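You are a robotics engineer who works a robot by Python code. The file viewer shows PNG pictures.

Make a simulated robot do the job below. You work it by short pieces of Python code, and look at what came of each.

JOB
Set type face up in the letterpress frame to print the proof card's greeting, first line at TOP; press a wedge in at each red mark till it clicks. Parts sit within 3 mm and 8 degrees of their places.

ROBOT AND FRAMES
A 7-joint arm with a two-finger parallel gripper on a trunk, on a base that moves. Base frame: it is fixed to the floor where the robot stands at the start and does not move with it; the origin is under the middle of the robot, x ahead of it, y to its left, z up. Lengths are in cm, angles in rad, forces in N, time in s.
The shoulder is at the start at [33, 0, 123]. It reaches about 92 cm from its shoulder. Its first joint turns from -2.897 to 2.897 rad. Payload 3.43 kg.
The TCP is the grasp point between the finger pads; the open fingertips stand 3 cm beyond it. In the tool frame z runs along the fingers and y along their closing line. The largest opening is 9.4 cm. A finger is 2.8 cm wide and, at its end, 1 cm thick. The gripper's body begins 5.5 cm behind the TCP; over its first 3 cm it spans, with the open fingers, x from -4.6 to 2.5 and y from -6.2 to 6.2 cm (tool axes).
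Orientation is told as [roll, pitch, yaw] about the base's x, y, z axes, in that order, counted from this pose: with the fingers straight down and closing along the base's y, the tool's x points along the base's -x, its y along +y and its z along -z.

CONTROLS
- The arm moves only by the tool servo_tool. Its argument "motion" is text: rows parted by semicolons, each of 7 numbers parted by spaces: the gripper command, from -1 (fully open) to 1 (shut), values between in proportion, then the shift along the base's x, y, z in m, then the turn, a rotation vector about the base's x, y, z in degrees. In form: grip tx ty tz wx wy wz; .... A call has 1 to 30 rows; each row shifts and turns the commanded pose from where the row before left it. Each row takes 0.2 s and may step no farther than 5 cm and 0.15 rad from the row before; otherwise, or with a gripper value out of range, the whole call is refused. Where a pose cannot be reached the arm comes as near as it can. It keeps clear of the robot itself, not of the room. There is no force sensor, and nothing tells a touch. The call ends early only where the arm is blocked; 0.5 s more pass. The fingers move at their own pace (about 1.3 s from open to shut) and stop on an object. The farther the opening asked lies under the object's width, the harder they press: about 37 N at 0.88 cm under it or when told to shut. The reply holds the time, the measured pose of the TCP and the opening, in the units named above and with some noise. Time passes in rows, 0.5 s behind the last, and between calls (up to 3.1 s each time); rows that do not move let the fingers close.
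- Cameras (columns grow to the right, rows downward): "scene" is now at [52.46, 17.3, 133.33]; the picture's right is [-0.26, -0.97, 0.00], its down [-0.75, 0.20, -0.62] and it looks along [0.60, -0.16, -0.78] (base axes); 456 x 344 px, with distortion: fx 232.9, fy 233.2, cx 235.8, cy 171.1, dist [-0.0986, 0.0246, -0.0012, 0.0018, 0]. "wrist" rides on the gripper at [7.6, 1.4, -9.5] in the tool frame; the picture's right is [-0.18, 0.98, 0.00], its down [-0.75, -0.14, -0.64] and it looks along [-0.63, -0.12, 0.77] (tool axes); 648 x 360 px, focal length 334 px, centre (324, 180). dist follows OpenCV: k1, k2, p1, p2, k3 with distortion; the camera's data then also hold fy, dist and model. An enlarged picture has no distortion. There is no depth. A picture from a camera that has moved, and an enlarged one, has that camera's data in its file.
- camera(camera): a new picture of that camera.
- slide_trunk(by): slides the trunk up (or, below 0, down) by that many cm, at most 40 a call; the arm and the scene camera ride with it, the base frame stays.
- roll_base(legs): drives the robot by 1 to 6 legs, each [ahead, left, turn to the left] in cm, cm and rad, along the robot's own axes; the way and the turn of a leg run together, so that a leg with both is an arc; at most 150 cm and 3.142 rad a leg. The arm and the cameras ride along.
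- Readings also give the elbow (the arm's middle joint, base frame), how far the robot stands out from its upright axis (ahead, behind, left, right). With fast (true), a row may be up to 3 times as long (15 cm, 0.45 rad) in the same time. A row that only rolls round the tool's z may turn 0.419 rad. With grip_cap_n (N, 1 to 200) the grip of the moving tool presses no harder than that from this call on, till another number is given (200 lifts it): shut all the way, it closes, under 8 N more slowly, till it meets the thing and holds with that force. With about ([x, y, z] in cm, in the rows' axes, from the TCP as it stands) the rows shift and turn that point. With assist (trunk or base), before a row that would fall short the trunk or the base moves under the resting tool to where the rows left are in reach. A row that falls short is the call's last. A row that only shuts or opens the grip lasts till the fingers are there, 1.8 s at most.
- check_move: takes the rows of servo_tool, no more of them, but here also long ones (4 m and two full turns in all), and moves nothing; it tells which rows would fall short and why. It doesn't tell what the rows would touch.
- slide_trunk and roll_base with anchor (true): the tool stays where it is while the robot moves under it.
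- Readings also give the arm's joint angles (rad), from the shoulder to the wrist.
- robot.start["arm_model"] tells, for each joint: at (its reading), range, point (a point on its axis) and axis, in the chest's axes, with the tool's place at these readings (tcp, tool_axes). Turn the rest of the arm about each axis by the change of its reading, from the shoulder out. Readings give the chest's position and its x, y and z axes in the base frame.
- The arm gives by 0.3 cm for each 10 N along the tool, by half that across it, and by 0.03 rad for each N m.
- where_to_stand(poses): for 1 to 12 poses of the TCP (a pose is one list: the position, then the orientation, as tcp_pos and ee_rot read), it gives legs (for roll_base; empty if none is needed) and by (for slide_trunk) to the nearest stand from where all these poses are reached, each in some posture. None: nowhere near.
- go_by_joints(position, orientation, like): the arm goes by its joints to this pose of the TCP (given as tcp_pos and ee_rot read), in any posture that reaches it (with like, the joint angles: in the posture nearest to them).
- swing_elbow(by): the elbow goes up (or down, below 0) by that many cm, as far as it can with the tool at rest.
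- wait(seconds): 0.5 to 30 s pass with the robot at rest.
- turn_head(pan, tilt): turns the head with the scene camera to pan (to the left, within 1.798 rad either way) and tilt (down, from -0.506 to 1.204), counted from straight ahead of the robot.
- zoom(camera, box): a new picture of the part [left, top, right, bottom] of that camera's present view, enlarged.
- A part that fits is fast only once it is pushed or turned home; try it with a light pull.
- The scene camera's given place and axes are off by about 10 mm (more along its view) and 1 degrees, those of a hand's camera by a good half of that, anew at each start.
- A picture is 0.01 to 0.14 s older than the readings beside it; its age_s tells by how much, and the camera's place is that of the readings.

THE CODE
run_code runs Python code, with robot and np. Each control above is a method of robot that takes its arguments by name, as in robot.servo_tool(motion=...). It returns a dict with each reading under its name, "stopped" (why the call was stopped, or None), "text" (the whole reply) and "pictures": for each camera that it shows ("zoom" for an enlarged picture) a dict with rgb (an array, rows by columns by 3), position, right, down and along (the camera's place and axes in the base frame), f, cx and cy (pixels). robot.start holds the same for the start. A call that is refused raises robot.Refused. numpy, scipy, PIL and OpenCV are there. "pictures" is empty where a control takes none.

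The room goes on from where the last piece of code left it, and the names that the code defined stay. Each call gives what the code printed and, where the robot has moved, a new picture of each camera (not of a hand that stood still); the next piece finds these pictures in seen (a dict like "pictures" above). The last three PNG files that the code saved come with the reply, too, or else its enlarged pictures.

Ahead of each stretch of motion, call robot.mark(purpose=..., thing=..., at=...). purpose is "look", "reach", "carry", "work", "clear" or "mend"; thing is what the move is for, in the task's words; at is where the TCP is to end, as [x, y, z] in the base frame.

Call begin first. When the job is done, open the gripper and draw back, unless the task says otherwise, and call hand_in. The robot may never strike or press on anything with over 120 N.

Request:
begin()

```text
The code runs in /workdir/runs/start0.
time: 0.0
tcp_pos: [55.53, -34.6, 116.97]
ee_rot: [-0.001, -0.001, -0.001]
opening: 9.41
joint angles: [0.134, 1.532, 1.127, 1.819, -1.646, -2.011, -1.96]
elbow: [69.38, -8.39, 123.23]
trunk travel left (down, up): [-42.5, 18.5]
robot x, y, heading: [0.12, -0.18, -0.002]
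stands out: [76.2, 45.0, 34.2, 42.4]
chest position: [33.13, -0.07, 122.9]
chest axes: [[1.0, 0.0, -0.0002], [0.0, 1.0, 0.0], [0.0002, 0.0, 1.0]]
head pan, tilt: [-0.26, 0.895]
at 0 s; pictures: scene, wrist
```

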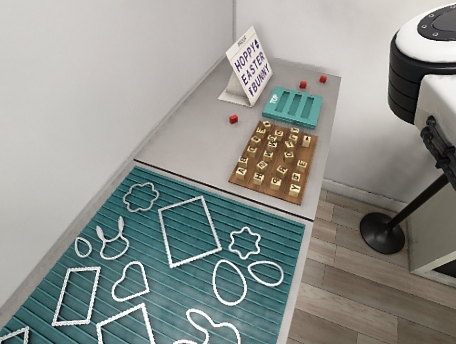

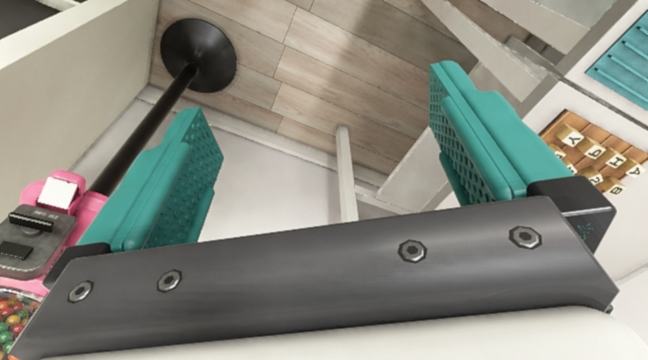

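```python
from PIL import Image
import cv2
print(robot.start.keys())
print(robot.start['arm_model'])
def sv(p,name,s=1):
    im=Image.fromarray(np.asarray(p['rgb']).astype(np.uint8))
    if s!=1: im=im.resize((int(im.width*s),int(im.height*s)),Image.LANCZOS)
    im.save(name)
def info(p): print({k:(v if k!='rgb' else v.shape) for k,v in p.items()})
info(robot.start['pictures']['scene'])
info(robot.start['pictures']['wrist'])
Z={}
for n,b in dict(all=[205,15,345,215],card=[215,20,285,110],tray=[225,115,325,210],frame=[255,65,335,135]).items():
    r=robot.zoom(camera='scene',box=b); Z[n]=r['pictures']['zoom']; info(Z[n])
sv(Z['card'],'card.png');sv(Z['tray'],'tray.png');sv(Z['frame'],'frame.png')
```

```text
dict_keys(['stopped', 'text', 'time', 'tcp_pos', 'ee_rot', 'opening', 'joint angles', 'elbow', 'trunk travel left (down, up)', 'robot x, y, heading', 'stands out', 'chest position', 'chest axes', 'head pan, tilt', 'pictures', 'arm_model'])
{'at': [0.13404, 1.5331, 1.12713, 1.81793, -1.64654, -2.0101, -1.9607], 'range': [[-2.86234, 2.86234], [-1.15192, 2.16421], [-2.56563, 2.56563], [0.03491, 2.56563], [-2.86234, 2.86234], [-2.00713, 2.00713], [-3.00197, 3.00197]], 'point': [[-0.03, 0.01, 10.03], [-0.02, 0.01, 0.03], [11.0, -1.48, -0.39], [36.32, -8.32, 0.25], [36.21, -18.44, 4.98], [22.54, -34.72, 14.49], [22.54, -34.72, 7.49]], 'axis': [[0.0002, 0.0, -1.0], [-0.1337, -0.991, 0.0], [0.9903, -0.1336, -0.0375], [-0.0909, -0.4209, -0.9025], [-0.344, -0.8372, 0.4251], [-0.925, 0.3799, -0.0002], [0.0002, 0.0001, -1.0]], 'slides': [False, False, False, False, False, False, False], 'tcp': [22.54, -34.72, -6.01], 'tool_axes': [[-1.0, -0.0002, -0.0002], [-0.0002, 1.0, 0.0001], [0.0002, 0.0001, -1.0]]}
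{'position': array([ 52.46,  17.3 , 133.33]), 'right': array([-0.258 , -0.9662,  0.    ]), 'down': array([-0.7545,  0.2014, -0.6246]), 'along': array([ 0.6035, -0.1611, -0.7809]), 'f': 232.9, 'cx': 235.8, 'cy': 171.1, 'fy': 233.2, 'dist': array([-0.0986,  0.0246, -0.0012,  0.0018,  0.    ]), 'model': 'radial', 'age_s': 0.039, 'rgb': (344, 456, 3)}
{'position': array([ 47.85, -33.3 , 126.43]), 'right': array([ 0.1841,  0.9829, -0.0013]), 'down': array([ 0.7545, -0.1406,  0.641 ]), 'along': array([ 0.6299, -0.119 , -0.7675]), 'f': 333.7, 'cx': 324.0, 'cy': 180.0, 'age_s': 0.047, 'rgb': (360, 648, 3)}
{'position': array([ 52.46,  17.3 , 133.33]), 'right': array([-0.258 , -0.9662,  0.    ]), 'down': array([-0.7545,  0.2014, -0.6246]), 'along': array([ 0.6035, -0.1611, -0.7809]), 'f': 384.6, 'cx': 159.4, 'cy': 272.5, 'age_s': 0.039, 'rgb': (347, 456, 3)}
{'position': array([ 52.46,  17.3 , 133.33]), 'right': array([-0.258 , -0.9662,  0.    ]), 'down': array([-0.7545,  0.2014, -0.6246]), 'along': array([ 0.6035, -0.1611, -0.7809]), 'f': 843.5, 'cx': 175.0, 'cy': 569.2, 'age_s': 0.039, 'rgb': (347, 456, 3)}
{'position': array([ 52.46,  17.3 , 133.33]), 'right': array([-0.258 , -0.9662,  0.    ]), 'down': array([-0.7545,  0.2014, -0.6246]), 'along': array([ 0.6035, -0.1611, -0.7809]), 'f': 837.7, 'cx': 84.4, 'cy': 204.7, 'age_s': 0.039, 'rgb': (347, 456, 3)}
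{'position': array([ 52.46,  17.3 , 133.33]), 'right': array([-0.258 , -0.9662,  0.    ]), 'down': array([-0.7545,  0.2014, -0.6246]), 'along': array([ 0.6035, -0.1611, -0.7809]), 'f': 1099.6, 'cx': -59.4, 'cy': 517.2, 'age_s': 0.039, 'rgb': (347, 456, 3)}
at 0 s; pictures: card.png, tray.png, frame.png
```

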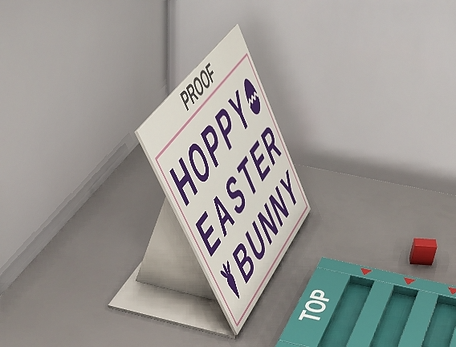

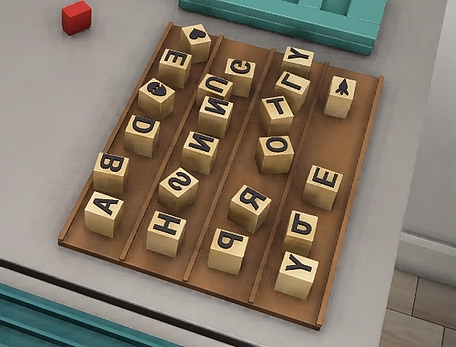

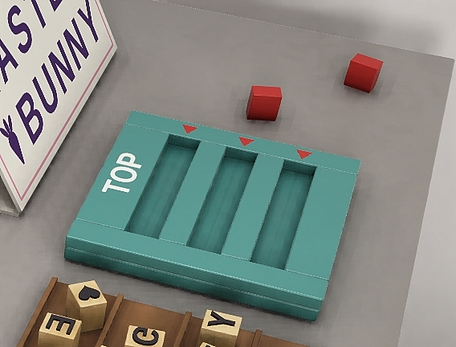

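```python
def zoom(cam,box):
    return robot.zoom(camera=cam,box=box)['pictures']['zoom']
a=zoom('scene',[245,115,321,172]); b=zoom('scene',[228,150,304,207]); c=zoom('scene',[255,70,331,127])
sv(a,'a.png',2);sv(b,'b.png',2);sv(c,'c.png',2)
for p in (a,b,c): info(p)
```

```text
{'position': array([ 52.46,  17.3 , 133.33]), 'right': array([-0.258 , -0.9662,  0.    ]), 'down': array([-0.7545,  0.2014, -0.6246]), 'along': array([ 0.6035, -0.1611, -0.7809]), 'f': 1374.3, 'cx': -54.6, 'cy': 338.5, 'age_s': 0.039, 'rgb': (347, 456, 3)}
{'position': array([ 52.46,  17.3 , 133.33]), 'right': array([-0.258 , -0.9662,  0.    ]), 'down': array([-0.7545,  0.2014, -0.6246]), 'along': array([ 0.6035, -0.1611, -0.7809]), 'f': 1386.0, 'cx': 46.5, 'cy': 128.6, 'age_s': 0.039, 'rgb': (347, 456, 3)}
{'position': array([ 52.46,  17.3 , 133.33]), 'right': array([-0.258 , -0.9662,  0.    ]), 'down': array([-0.7545,  0.2014, -0.6246]), 'along': array([ 0.6035, -0.1611, -0.7809]), 'f': 1346.6, 'cx': -111.3, 'cy': 601.8, 'age_s': 0.039, 'rgb': (347, 456, 3)}
at 0 s; pictures: a.png, b.png, c.png
```

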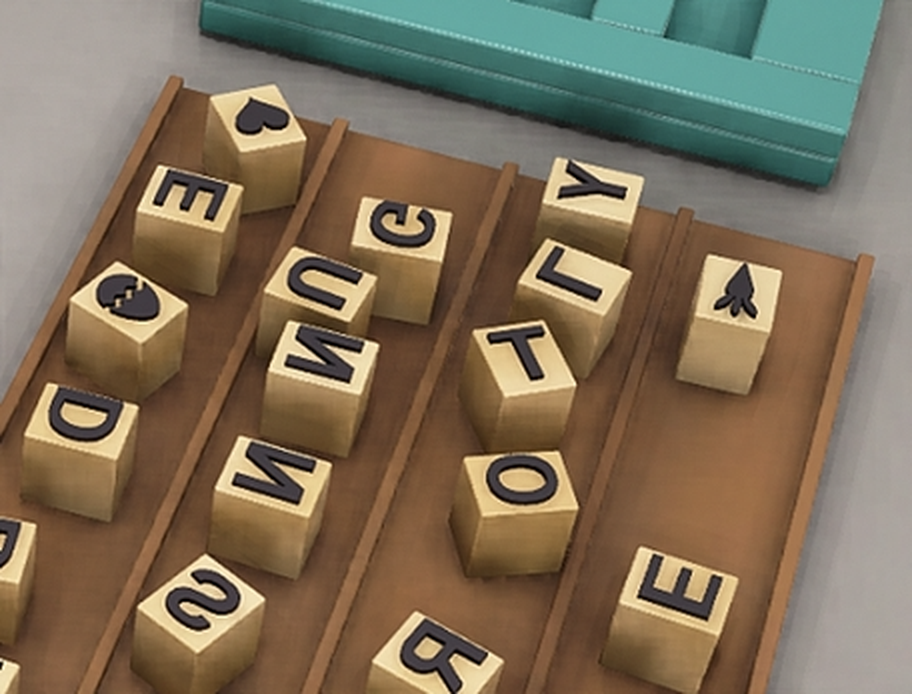

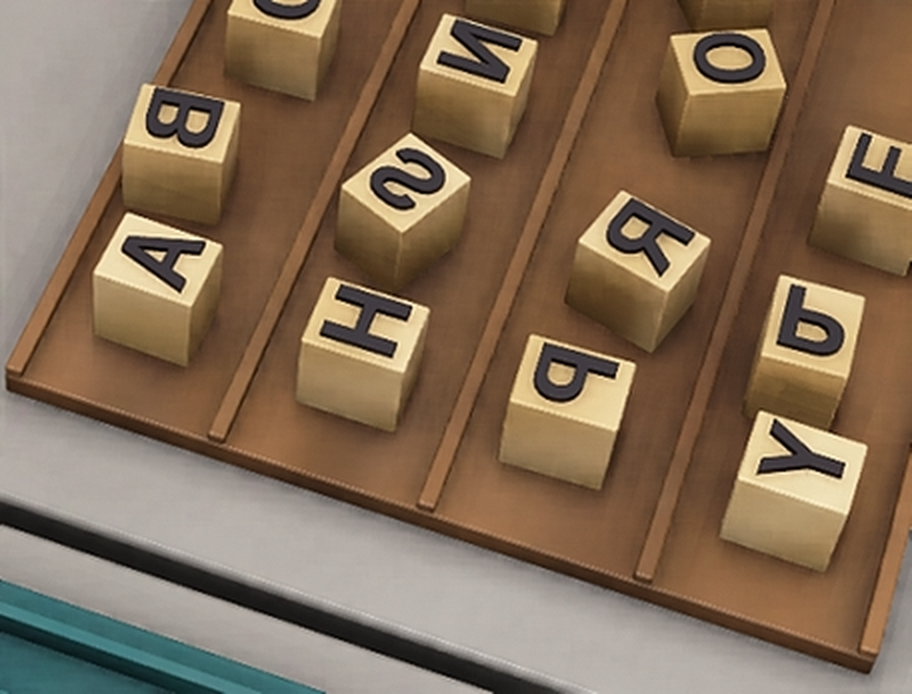

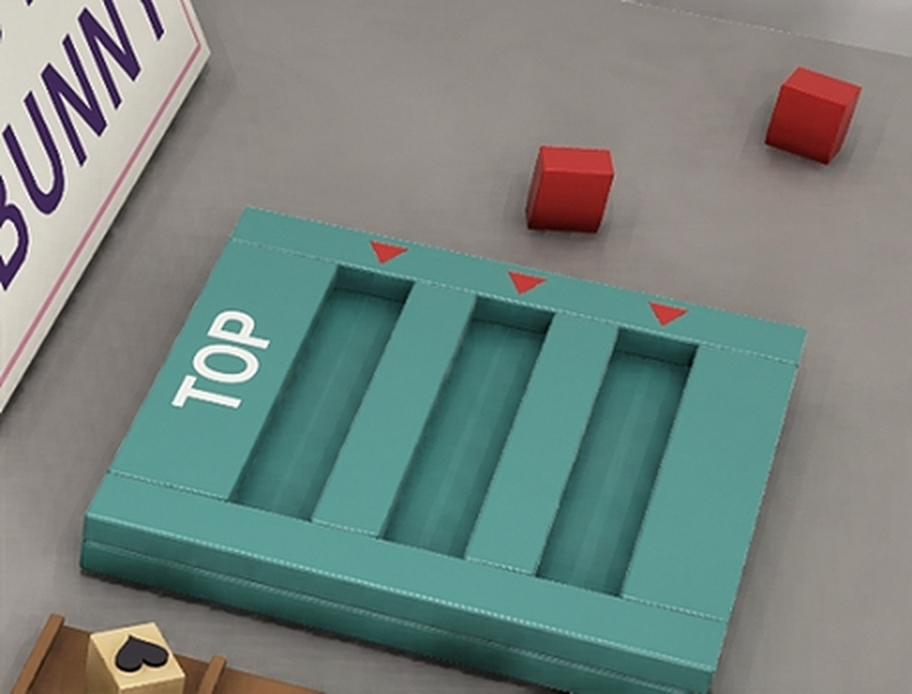

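```python
w=zoom('wrist',[530,100,648,200]); info(w); sv(w,'w.png',2)
d=zoom('scene',[205,90,281,147]); sv(d,'d.png',2); info(d)
e=zoom('scene',[215,20,281,110]); sv(e,'e.png',2)
```

```text
{'position': array([ 47.85, -33.3 , 126.43]), 'right': array([ 0.1841,  0.9829, -0.0013]), 'down': array([ 0.7545, -0.1406,  0.641 ]), 'along': array([ 0.6299, -0.119 , -0.7675]), 'f': 1201.4, 'cx': -518.4, 'cy': 288.0, 'age_s': 0.047, 'rgb': (360, 648, 3)}
{'position': array([ 52.46,  17.3 , 133.33]), 'right': array([-0.258 , -0.9662,  0.    ]), 'down': array([-0.7545,  0.2014, -0.6246]), 'along': array([ 0.6035, -0.1611, -0.7809]), 'f': 1379.2, 'cx': 185.0, 'cy': 487.5, 'age_s': 0.039, 'rgb': (347, 456, 3)}
at 0 s; pictures: w.png, d.png, e.png
```

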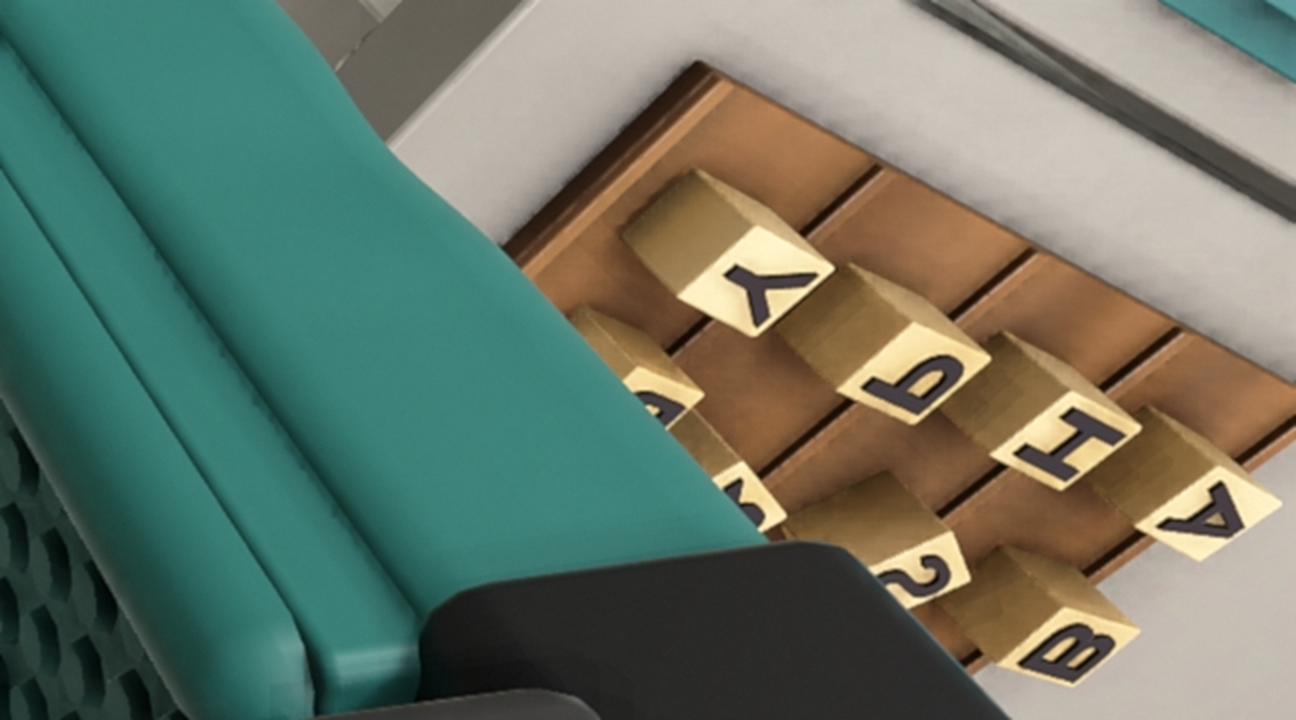

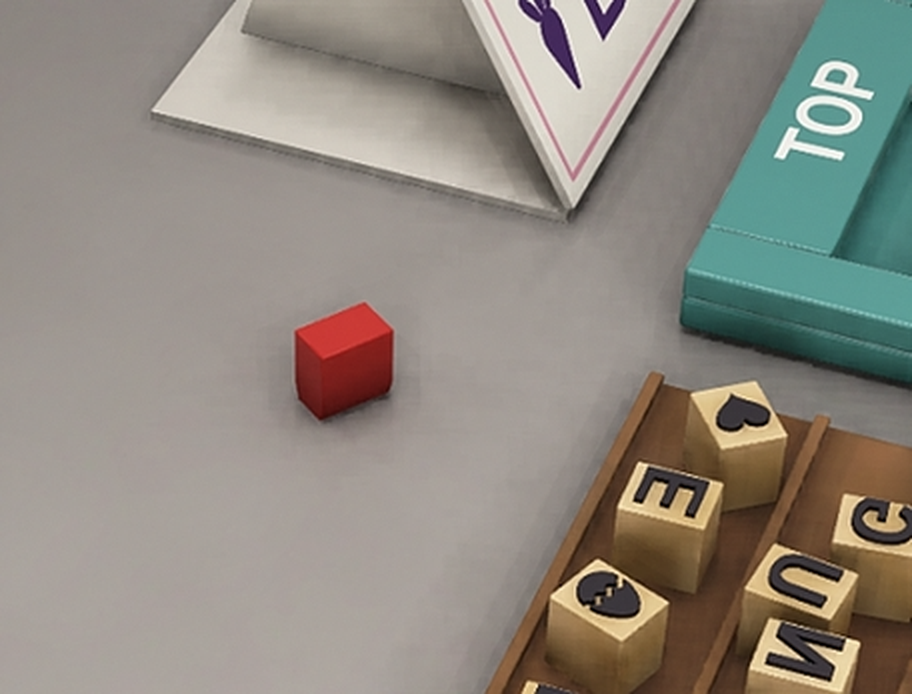

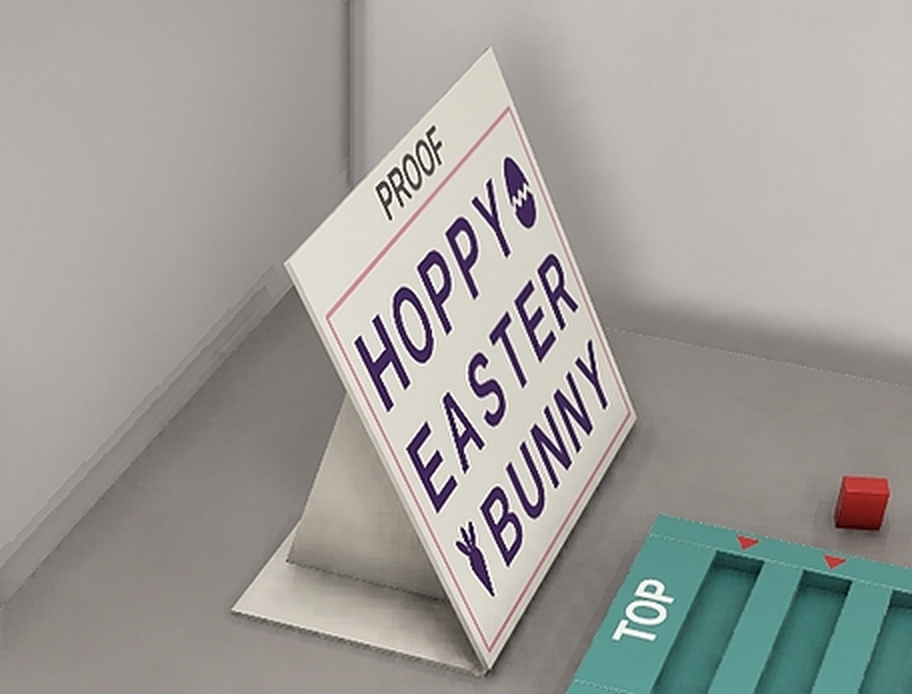

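```python
def ray(p,u,v):
    if 'dist' in p:
        K=np.array([[p['f'],0,p['cx']],[0,p['fy'],p['cy']],[0,0,1]])
        x,y=cv2.undistortPoints(np.array([[[u,v]]],float),K,np.array(p['dist']))[0,0]
    else:
        x=(u-p['cx'])/p['f']; y=(v-p['cy'])/p['f']
    d=x*np.array(p['right'])+y*np.array(p['down'])+np.array(p['along'])
    return np.array(p['position'],float),d/np.linalg.norm(d)
def onz(p,u,v,z):
    o,d=ray(p,u,v); return o+d*(z-o[2])/d[2]
def tri(rays):
    A=np.zeros((3,3));B=np.zeros(3)
    for o,d in rays:
        M=np.eye(3)-np.outer(d,d);A+=M;B+=M@o
    X=np.linalg.solve(A,B)
    return X,[float(np.linalg.norm(np.cross(X-o,d))) for o,d in rays]
np.set_printoptions(precision=2,suppress=True,linewidth=160)
pairs={'Y nr':((833,268),(838,517)) ,'Y nl':((833,268),(734,483))}
pairs={'Y nr':((757,226),(838,517)),'Y nl':((833,268),(734,483)),'Y fl':((755,335),(761,411)),'Y fr':((678,296),(866,443)),
'A nl':((1280,504),(94,279)),'A nr':((1208,458),(189,315)),'A fl':((1199,560),(129,214)),
'H nl':((1140,427),(298,345)),'tray nr':((700,62),(872,660)), 'Ybot nr':((694,169),(822,570))}
for k,(pw,pb) in pairs.items():
    print(k,tri([ray(w,pw[0]/2,pw[1]/2),ray(b,pb[0]/2,pb[1]/2)]))
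```

```text
Y nr (array([77.65, -4.6 , 87.52]), [0.09265747188097541, 0.09265747188096002])
Y nl (array([78.9 , -2.92, 87.54]), [0.10058719195333833, 0.10058719195334265])
Y fl (array([80.22, -4.05, 87.7 ]), [0.16189568709215002, 0.1618956870921393])
Y fr (array([78.96, -5.76, 87.71]), [0.14757478481778707, 0.14757478481779585])
A nl (array([87.03,  8.03, 87.45]), [0.2546152439212775, 0.2546152439212839])
A nr (array([85.72,  6.33, 87.23]), [0.290829316711026, 0.2908293167109871])
A fl (array([88.34,  6.91, 87.58]), [0.3344044740404419, 0.3344044740404621])
H nl (array([84.31,  4.41, 87.45]), [0.22408100732399822, 0.22408100732398434])
tray nr (array([75.52, -4.92, 85.14]), [0.20860388534566646, 0.20860388534566923])
Ybot nr (array([77.61, -4.69, 85.52]), [0.12938282415558236, 0.1293828241555877])
at 0 s; pictures: none, as the robot has not moved
```

```python
def proj(p,X):
    X=np.asarray(X,float); D=X-np.array(p['position'])
    zc=D@np.array(p['along']); x=D@np.array(p['right'])/zc; y=D@np.array(p['down'])/zc
    if 'dist' in p:
        k1,k2,p1,p2,k3=p['dist']; r2=x*x+y*y; s=1+k1*r2+k2*r2**2+k3*r2**3
        xd=x*s+2*p1*x*y+p2*(r2+2*x*x); yd=y*s+p1*(r2+2*y*y)+2*p2*x*y
        return np.stack([p['f']*xd+p['cx'],p['fy']*yd+p['cy']],-1)
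    return np.stack([p['f']*x+p['cx'],p['f']*y+p['cy']],-1)
def ortho(p,z,x0,x1,y0,y1,s):
    # picture: right = -y, up = +x
    ys=np.arange(y1,y0,-1/s); xs=np.arange(x1,x0,-1/s)
    Y,X=np.meshgrid(ys,xs)
    uv=proj(p,np.stack([X,Y,np.full_like(X,z)],-1)).astype(np.float32)
    return cv2.remap(np.asarray(p['rgb']).astype(np.uint8),uv[...,0],uv[...,1],cv2.INTER_CUBIC)
S0=robot.start['pictures']['scene']
im=ortho(S0,85,40,160,-70,60,7).copy()
for x in range(40,161,10):
    cv2.line(im,(0,(160-x)*7),(910,(160-x)*7),(255,255,0),1);cv2.putText(im,str(x),(2,(160-x)*7-2),0,.4,(255,0,0))
for y in range(-70,61,10):
    cv2.line(im,((60-y)*7,0),((60-y)*7,840),(255,255,0),1);cv2.putText(im,str(y),((60-y)*7+2,12),0,.4,(255,0,0))
Image.fromarray(im).save('o.png')
for k,(u,v) in dict(fl=(247,208),fr=(806,329),nl=(85,512),nr=(716,671),s1a=(338,265),s1b=(415,282),s1c=(228,498),s1d=(311,519),s3a=(617,327),s3b=(697,346),s3c=(536,575),s3d=(622,597)).items():
    print(k,onz(c,u/2,v/2,87.2))
```

```text
fl [122.7  -16.59  87.2 ]
fr [112.31 -30.22  87.2 ]
nl [109.54  -6.73  87.2 ]
nr [ 98.97 -20.43  87.2 ]
s1a [119.03 -18.12  87.2 ]
s1b [117.58 -20.01  87.2 ]
s1c [109.11 -10.76  87.2 ]
s1d [107.64 -12.64  87.2 ]
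s3a [113.85 -24.86  87.2 ]
s3b [112.35 -26.7   87.2 ]
s3c [103.81 -17.58  87.2 ]
s3d [102.36 -19.41  87.2 ]
at 0 s; pictures: o.png
```

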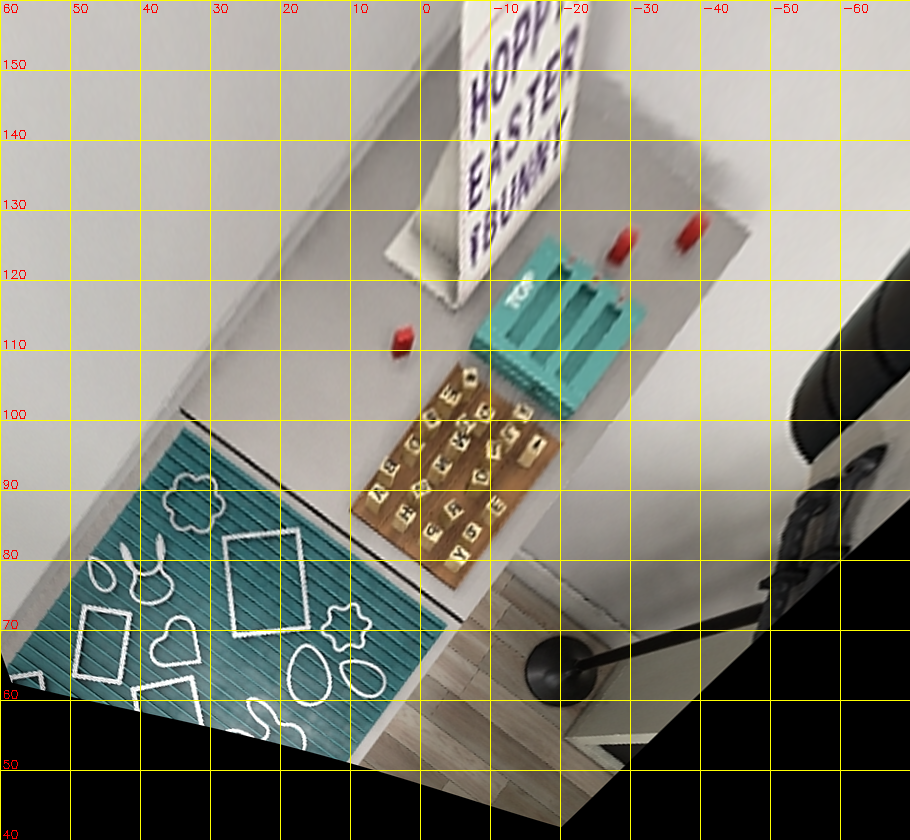

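```python
print(robot.where_to_stand(poses=[[125,-37,88,0,0,-0.64],[78,-4,88,0,0,-0.64],[108,3,88,0,0,-0.64],[118,-19,88,0,0,0.93],[118,-19,88,0,0,-0.64]]))
robot.mark(purpose='look',thing='floor beside the table',at=[55.5,-34.6,117])
r=robot.turn_head(pan=-0.9,tilt=1.0); print(r['text'])
S1=robot.camera(camera='scene')['pictures']['scene']; sv(S1,'s1.png',2)
```

```text
{'stopped': None, 'text': 'legs: [[37.5, -22.5, 0.0]]\nby: 0.0', 'legs': [[37.5, -22.5, 0.0]], 'by': 0.0, 'pictures': {}}
time: 1.4
tcp_pos: [55.53, -34.6, 116.97]
ee_rot: [-0.001, -0.001, -0.001]
opening: 9.41
joint angles: [0.134, 1.532, 1.127, 1.819, -1.646, -2.011, -1.96]
elbow: [69.38, -8.39, 123.23]
trunk travel left (down, up): [-42.5, 18.5]
robot x, y, heading: [0.12, -0.18, -0.002]
stands out: [76.2, 45.0, 34.2, 42.4]
chest position: [33.13, -0.07, 122.9]
chest axes: [[1.0, 0.0, -0.0002], [0.0, 1.0, 0.0], [0.0002, 0.0, 1.0]]
head pan, tilt: [-0.899, 0.998]
at 1 s; pictures: scene, wrist, s1.png
```

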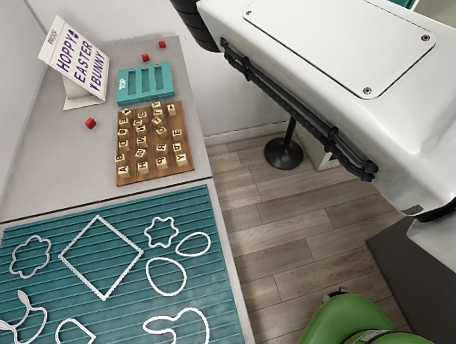

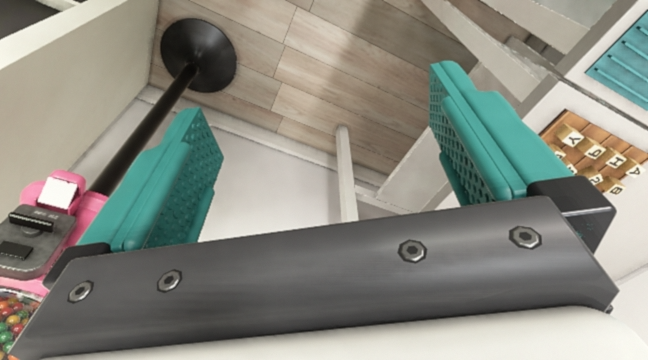

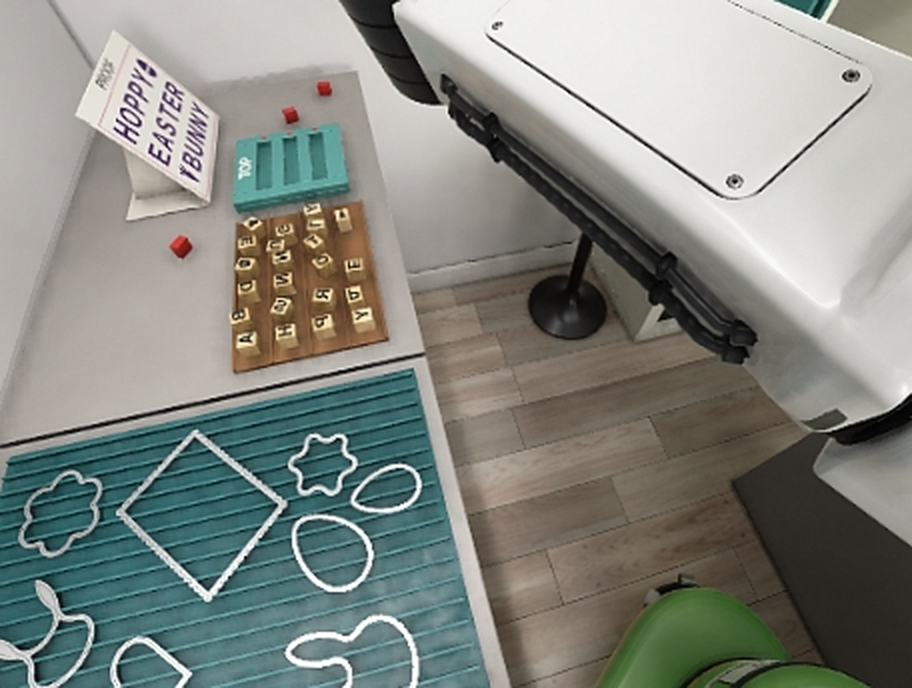

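```python
info(S1)
def grid(im,x0,x1,y0,y1,s,step):
    im=im.copy()
    for x in range(int(np.ceil(x0/step)*step),int(x1)+1,step):
        cv2.line(im,(0,int((x1-x)*s)),(im.shape[1],int((x1-x)*s)),(255,255,0),1);cv2.putText(im,str(x),(2,int((x1-x)*s)-2),0,.4,(255,0,0))
    for y in range(int(np.ceil(y0/step)*step),int(y1)+1,step):
        cv2.line(im,(int((y1-y)*s),0),(int((y1-y)*s),im.shape[0]),(255,255,0),1);cv2.putText(im,str(y),(int((y1-y)*s)+2,12),0,.4,(255,0,0))
    return im
W0=robot.start['pictures']['wrist']
Image.fromarray(grid(ortho(S1,0,-60,180,-200,60,3.5),-60,180,-200,60,3.5,20)).save('o1.png')
Image.fromarray(grid(ortho(W0,0,-60,180,-200,60,3.5),-60,180,-200,60,3.5,20)).save('o2.png')
```

```text
{'position': array([ 49.08,  13.4 , 132.49]), 'right': array([-0.78, -0.62,  0.  ]), 'down': array([-0.52,  0.66, -0.54]), 'along': array([ 0.34, -0.42, -0.84]), 'f': 232.9, 'cx': 235.8, 'cy': 171.1, 'fy': 233.2, 'dist': array([-0.1 ,  0.02, -0.  ,  0.  ,  0.  ]), 'model': 'radial', 'age_s': 0.038, 'rgb': (344, 456, 3)}
at 1 s; pictures: o1.png, o2.png
```

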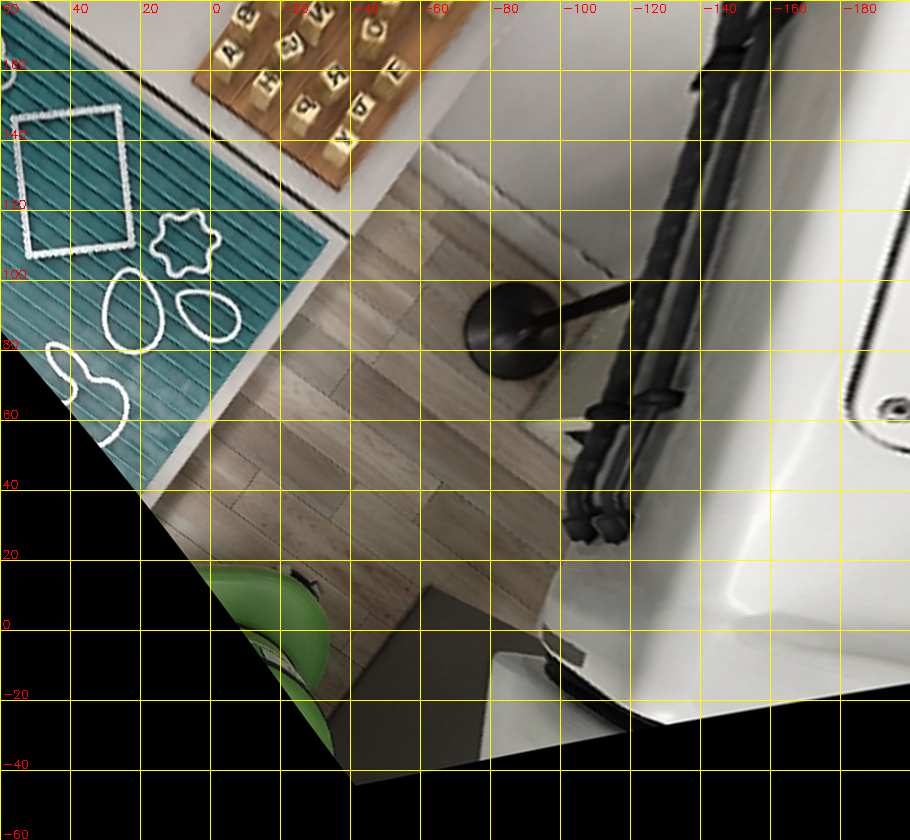

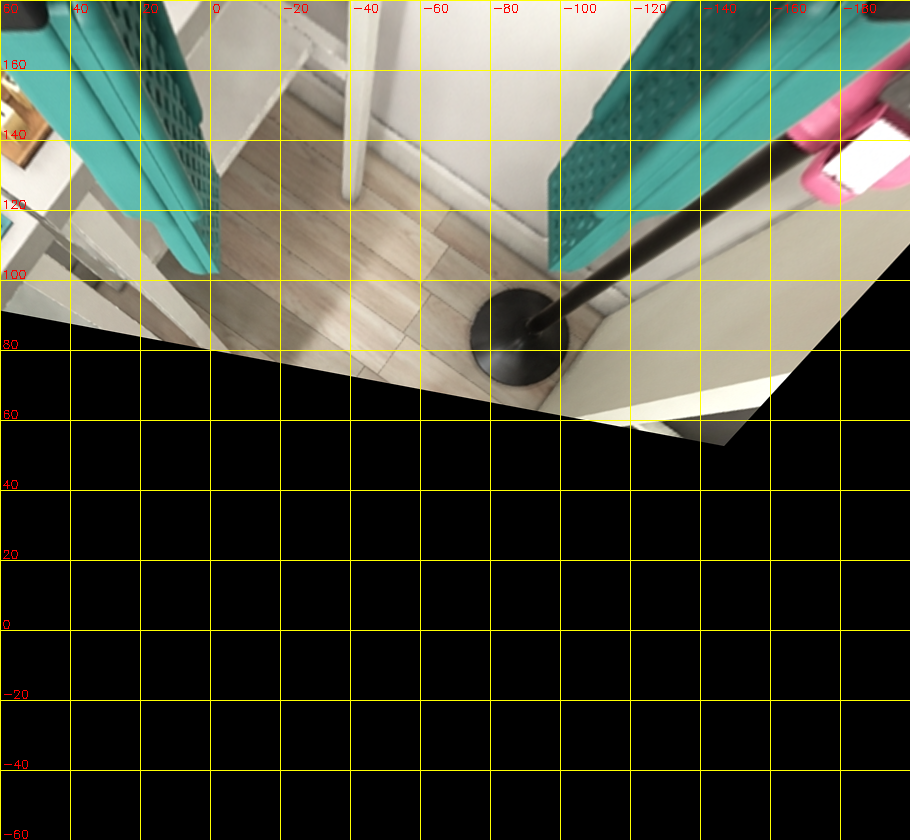

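```python
PHI=-0.639
U=np.array([np.cos(PHI),np.sin(PHI),0]);N=np.array([-np.sin(PHI),np.cos(PHI),0]);ZZ=np.array([0,0,1.])
def T2B(u,n,z): return u*U+n*N+z*ZZ
def B2T(X): X=np.asarray(X); return np.stack([X@U,X@N,X[...,2]],-1)
def orthoT(p,z,u0,u1,n0,n1,s,g=None):
    us=u0+np.arange(int((u1-u0)*s))/s; ns=n1-np.arange(int((n1-n0)*s))/s
    Uu,Nn=np.meshgrid(us,ns)
    X=Uu[...,None]*U+Nn[...,None]*N+z*ZZ
    uv=proj(p,X).astype(np.float32)
    im=cv2.remap(np.asarray(p['rgb']).astype(np.uint8),uv[...,0],uv[...,1],cv2.INTER_CUBIC)
    if g: im=gridT(im,u0,u1,n0,n1,s,g)
    return im
def gridT(im,u0,u1,n0,n1,s,g):
    im=im.copy()
    for u in np.arange(np.ceil(u0/g)*g,u1,g):
        x=int(round((u-u0)*s)); cv2.line(im,(x,0),(x,8),(255,255,0),1); cv2.putText(im,'%g'%u,(x+2,20),0,.4,(255,0,0))
        for n in np.arange(np.ceil(n0/g)*g,n1,g):
            cv2.circle(im,(x,int(round((n1-n)*s))),1,(0,0,255),-1)
    for n in np.arange(np.ceil(n0/g)*g,n1,g):
        y=int(round((n1-n)*s)); cv2.line(im,(0,y),(8,y),(255,255,0),1); cv2.putText(im,'%g'%n,(10,y+4),0,.4,(255,0,0))
    return im
ia=orthoT(a,87.5,62,92,39,62,36); ib=orthoT(b,87.5,62,92,39,62,36)
im=np.where(ib.sum(-1,keepdims=True)>0,ib,ia)
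Image.fromarray(gridT(im,62,92,39,62,36,2)).save('t.png')
print(robot.check_move(motion="0 0.3 0.2 -0.2 0 0 0"))
```

```text
{'stopped': None, 'text': 'every row is in reach', 'every row is in reach': '', 'pictures': {}}
at 1 s; pictures: scene, wrist, t.png
```

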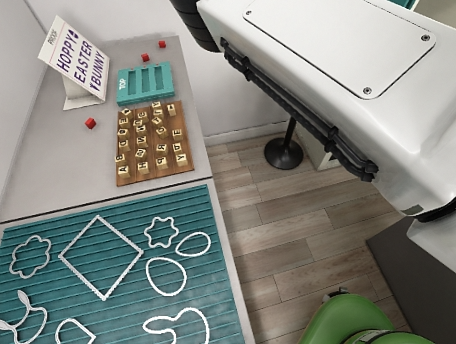

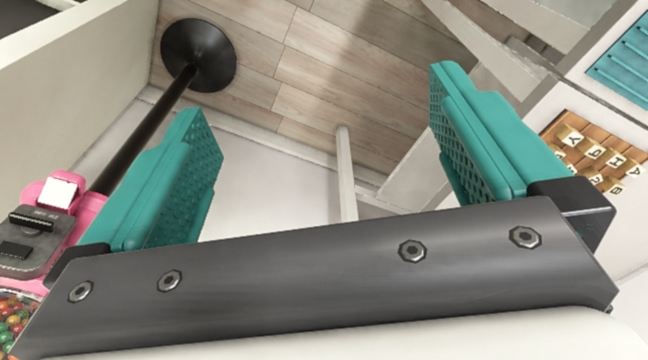

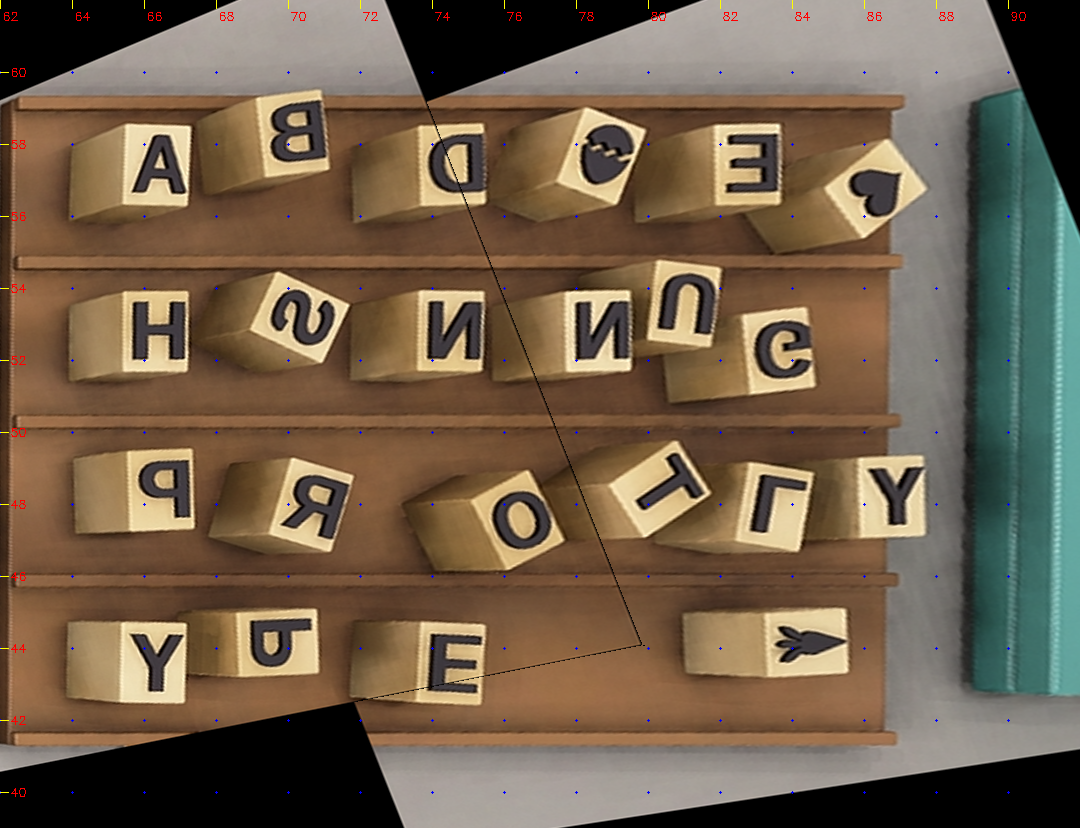

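```python
from scipy.spatial.transform import Rotation as Rot
P0={'A':(66.4,57.4,0),'B':(70.1,58.3,5),'egg':(78.7,57.6,160),'E1':(82.8,57.4,0),'H':(66.4,52.8,0),'S':(70.3,53.2,65),'N1':(74.6,52.8,0),'N2':(78.7,52.8,0),'U':(81,53.6,175),
'P1':(66.5,48.4,0),'R':(70.5,48,-17),'O':(76.4,47.5,23),'T':(80.4,48.4,-58),'Y1':(86.8,48.2,0),'Y2':(66.3,43.6,0),'P2':(69.9,44.2,90),'E2':(74.6,43.6,180),'carrot':(84.4,44.2,90),
'w1':(85.7,67.4,30),'w2':(114.5,50.5,10),'w3':(122.4,44.8,0)}
def teststand(su,sn,h,dz=0,verbose=True):
    org=T2B(su,sn,0); Rm=Rot.from_euler('z',-h).as_matrix()
    def rel(u,n,z,d):
        X=Rm@(T2B(u,n,z)-org); X[2]-=dz
        return X,np.degrees(PHI-h)+d
    out={}
    for k,(u,n,d) in P0.items():
        seq=[rel(95,51,100,0),rel(u,n,96,d),rel(u,n,89,d),rel(u,n,96,d),rel(100,51,94,0),rel(100,51,89,0)]
        cur=np.array([55.53,-34.6,116.97]);cy=0;rows=[]
        for X,y in seq:
            D=(X-cur)/100; dy=y-cy
            m=2 if abs(dy)>90 else 1
            for _ in range(m): rows.append('0 %.4f %.4f %.4f 0 0 %.2f'%(*(D/m),dy/m))
            cur=X;cy=y
        t=robot.check_move(motion=';'.join(rows))['text']
        if 'every row' not in t: out[k]=t
    return out
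for st in [(50,-10,0.3,0),(50,-10,0.3,8),(45,-4,0,5)]:
    o=teststand(*st); print(st,len(o))
    for k,t in o.items(): print('  ',k,t[:300])
```

```text
(50, -10, 0.3, 0) 0
(50, -10, 0.3, 8) 0
(45, -4, 0, 5) 0
at 1 s; pictures: scene, wrist
```

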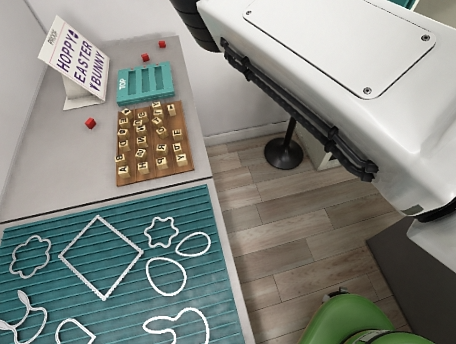

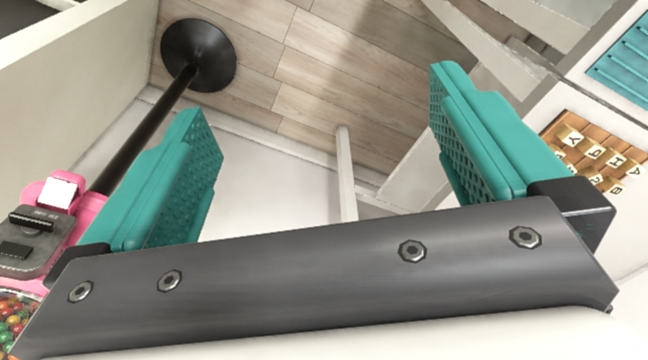

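```python
robot.mark(purpose='reach',thing='type tray and letterpress frame',at=[97.4,-54.4,117])
r=robot.roll_base(legs=[[28.3,-42.6,0.3]]); print(r['text'])
r=robot.turn_head(pan=-0.55,tilt=1.12); print(r['text'])
S2=robot.camera(camera='scene')['pictures']['scene']; sv(S2,'s2.png',2); info(S2)
```

```text
time: 4.6
tcp_pos: [96.61, -55.76, 116.82]
ee_rot: [0.0, 0.0, 0.291]
opening: 9.41
joint angles: [0.134, 1.532, 1.127, 1.819, -1.646, -2.011, -1.96]
elbow: [102.02, -26.31, 123.12]
trunk travel left (down, up): [-42.5, 18.5]
robot x, y, heading: [33.53, -38.68, 0.293]
stands out: [76.2, 45.0, 34.0, 42.4]
chest position: [65.01, -28.95, 123.05]
chest axes: [[0.9581, 0.2866, -0.0003], [-0.2866, 0.9581, 0.0001], [0.0003, 0.0, 1.0]]
head pan, tilt: [-0.899, 0.998]
time: 5.8
tcp_pos: [96.47, -55.69, 116.97]
ee_rot: [0.0, 0.0, 0.289]
opening: 9.41
joint angles: [0.134, 1.532, 1.127, 1.819, -1.646, -2.011, -1.96]
elbow: [102.02, -26.31, 123.12]
trunk travel left (down, up): [-42.5, 18.5]
robot x, y, heading: [33.48, -38.63, 0.292]
stands out: [76.2, 45.0, 34.0, 42.4]
chest position: [65.03, -28.89, 123.06]
chest axes: [[0.9581, 0.2863, -0.0002], [-0.2863, 0.9581, 0.0], [0.0002, 0.0, 1.0]]
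head pan, tilt: [-0.552, 1.121]
{'position': array([ 76.72,  -8.81, 131.6 ]), 'right': array([-0.26, -0.97,  0.  ]), 'down': array([-0.87,  0.23, -0.44]), 'along': array([ 0.42, -0.11, -0.9 ]), 'f': 232.9, 'cx': 235.8, 'cy': 171.1, 'fy': 233.2, 'dist': array([-0.1 ,  0.02, -0.  ,  0.  ,  0.  ]), 'model': 'radial', 'age_s': 0.016, 'rgb': (344, 456, 3)}
at 6 s; pictures: scene, wrist, s2.png
```

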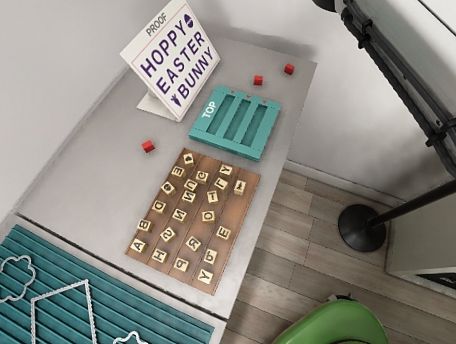

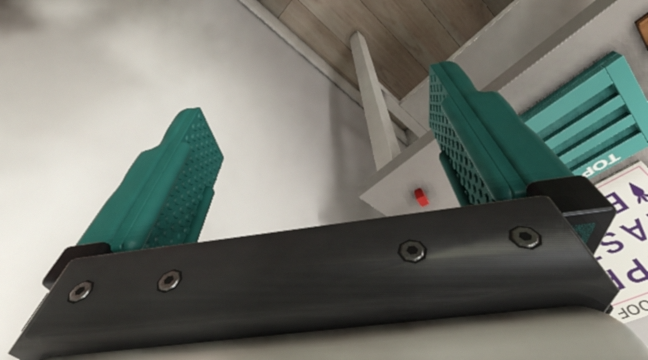

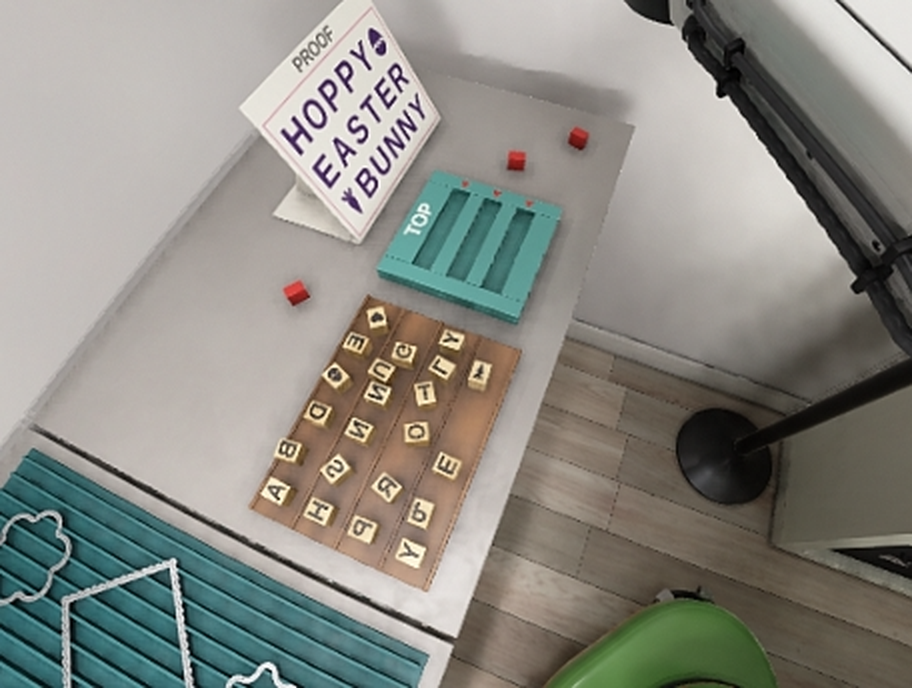

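```python
def tiles(cam,x0,y0,x1,y1,w=76,h=57,ov=12):
    nx=max(1,int(np.ceil((x1-x0-ov)/(w-ov)))); ny=max(1,int(np.ceil((y1-y0-ov)/(h-ov))))
    xs=np.linspace(x0,x1-w,nx) if nx>1 else [(x0+x1-w)/2]; ys=np.linspace(y0,y1-h,ny) if ny>1 else [(y0+y1-h)/2]
    return [zoom(cam,[int(x),int(y),int(x)+w,int(y)+h]) for y in ys for x in xs]
def mosaicT(ps,z,u0,u1,n0,n1,s,g=None):
    us=u0+np.arange(int((u1-u0)*s))/s; ns=n1-np.arange(int((n1-n0)*s))/s
    Uu,Nn=np.meshgrid(us,ns); X=Uu[...,None]*U+Nn[...,None]*N+z*ZZ
    acc=np.zeros(X.shape);W=np.zeros(X.shape[:2])
    for p in ps:
        uv=proj(p,X).astype(np.float32); H_,W_=p['rgb'].shape[:2]
        wgt=np.clip(np.minimum(np.minimum(uv[...,0]-2,W_-3-uv[...,0]),np.minimum(uv[...,1]-2,H_-3-uv[...,1])),0,30)
        acc+=wgt[...,None]*cv2.remap(np.asarray(p['rgb']).astype(np.uint8),uv[...,0],uv[...,1],cv2.INTER_CUBIC);W+=wgt
    im=(acc/np.maximum(W,1e-6)[...,None]).astype(np.uint8)
    return gridT(im,u0,u1,n0,n1,s,g) if g else im
TS=tiles('scene',120,50,310,300); print(len(TS))
Image.fromarray(mosaicT(TS,87.5,62,90,39,62,40,2)).save('m1.png')
Image.fromarray(mosaicT(TS,87.2,88,126,39,64,30,2)).save('m2.png')
wz=zoom('scene',[240,55,316,112]); w1z=zoom('scene',[110,118,186,175])
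im=np.hstack([wz['rgb'],w1z['rgb']]); Image.fromarray(im).resize((im.shape[1]*3//2,im.shape[0]*3//2),Image.LANCZOS).save('m3.png')
```

```text
18
at 6 s; pictures: m1.png, m2.png, m3.png
```

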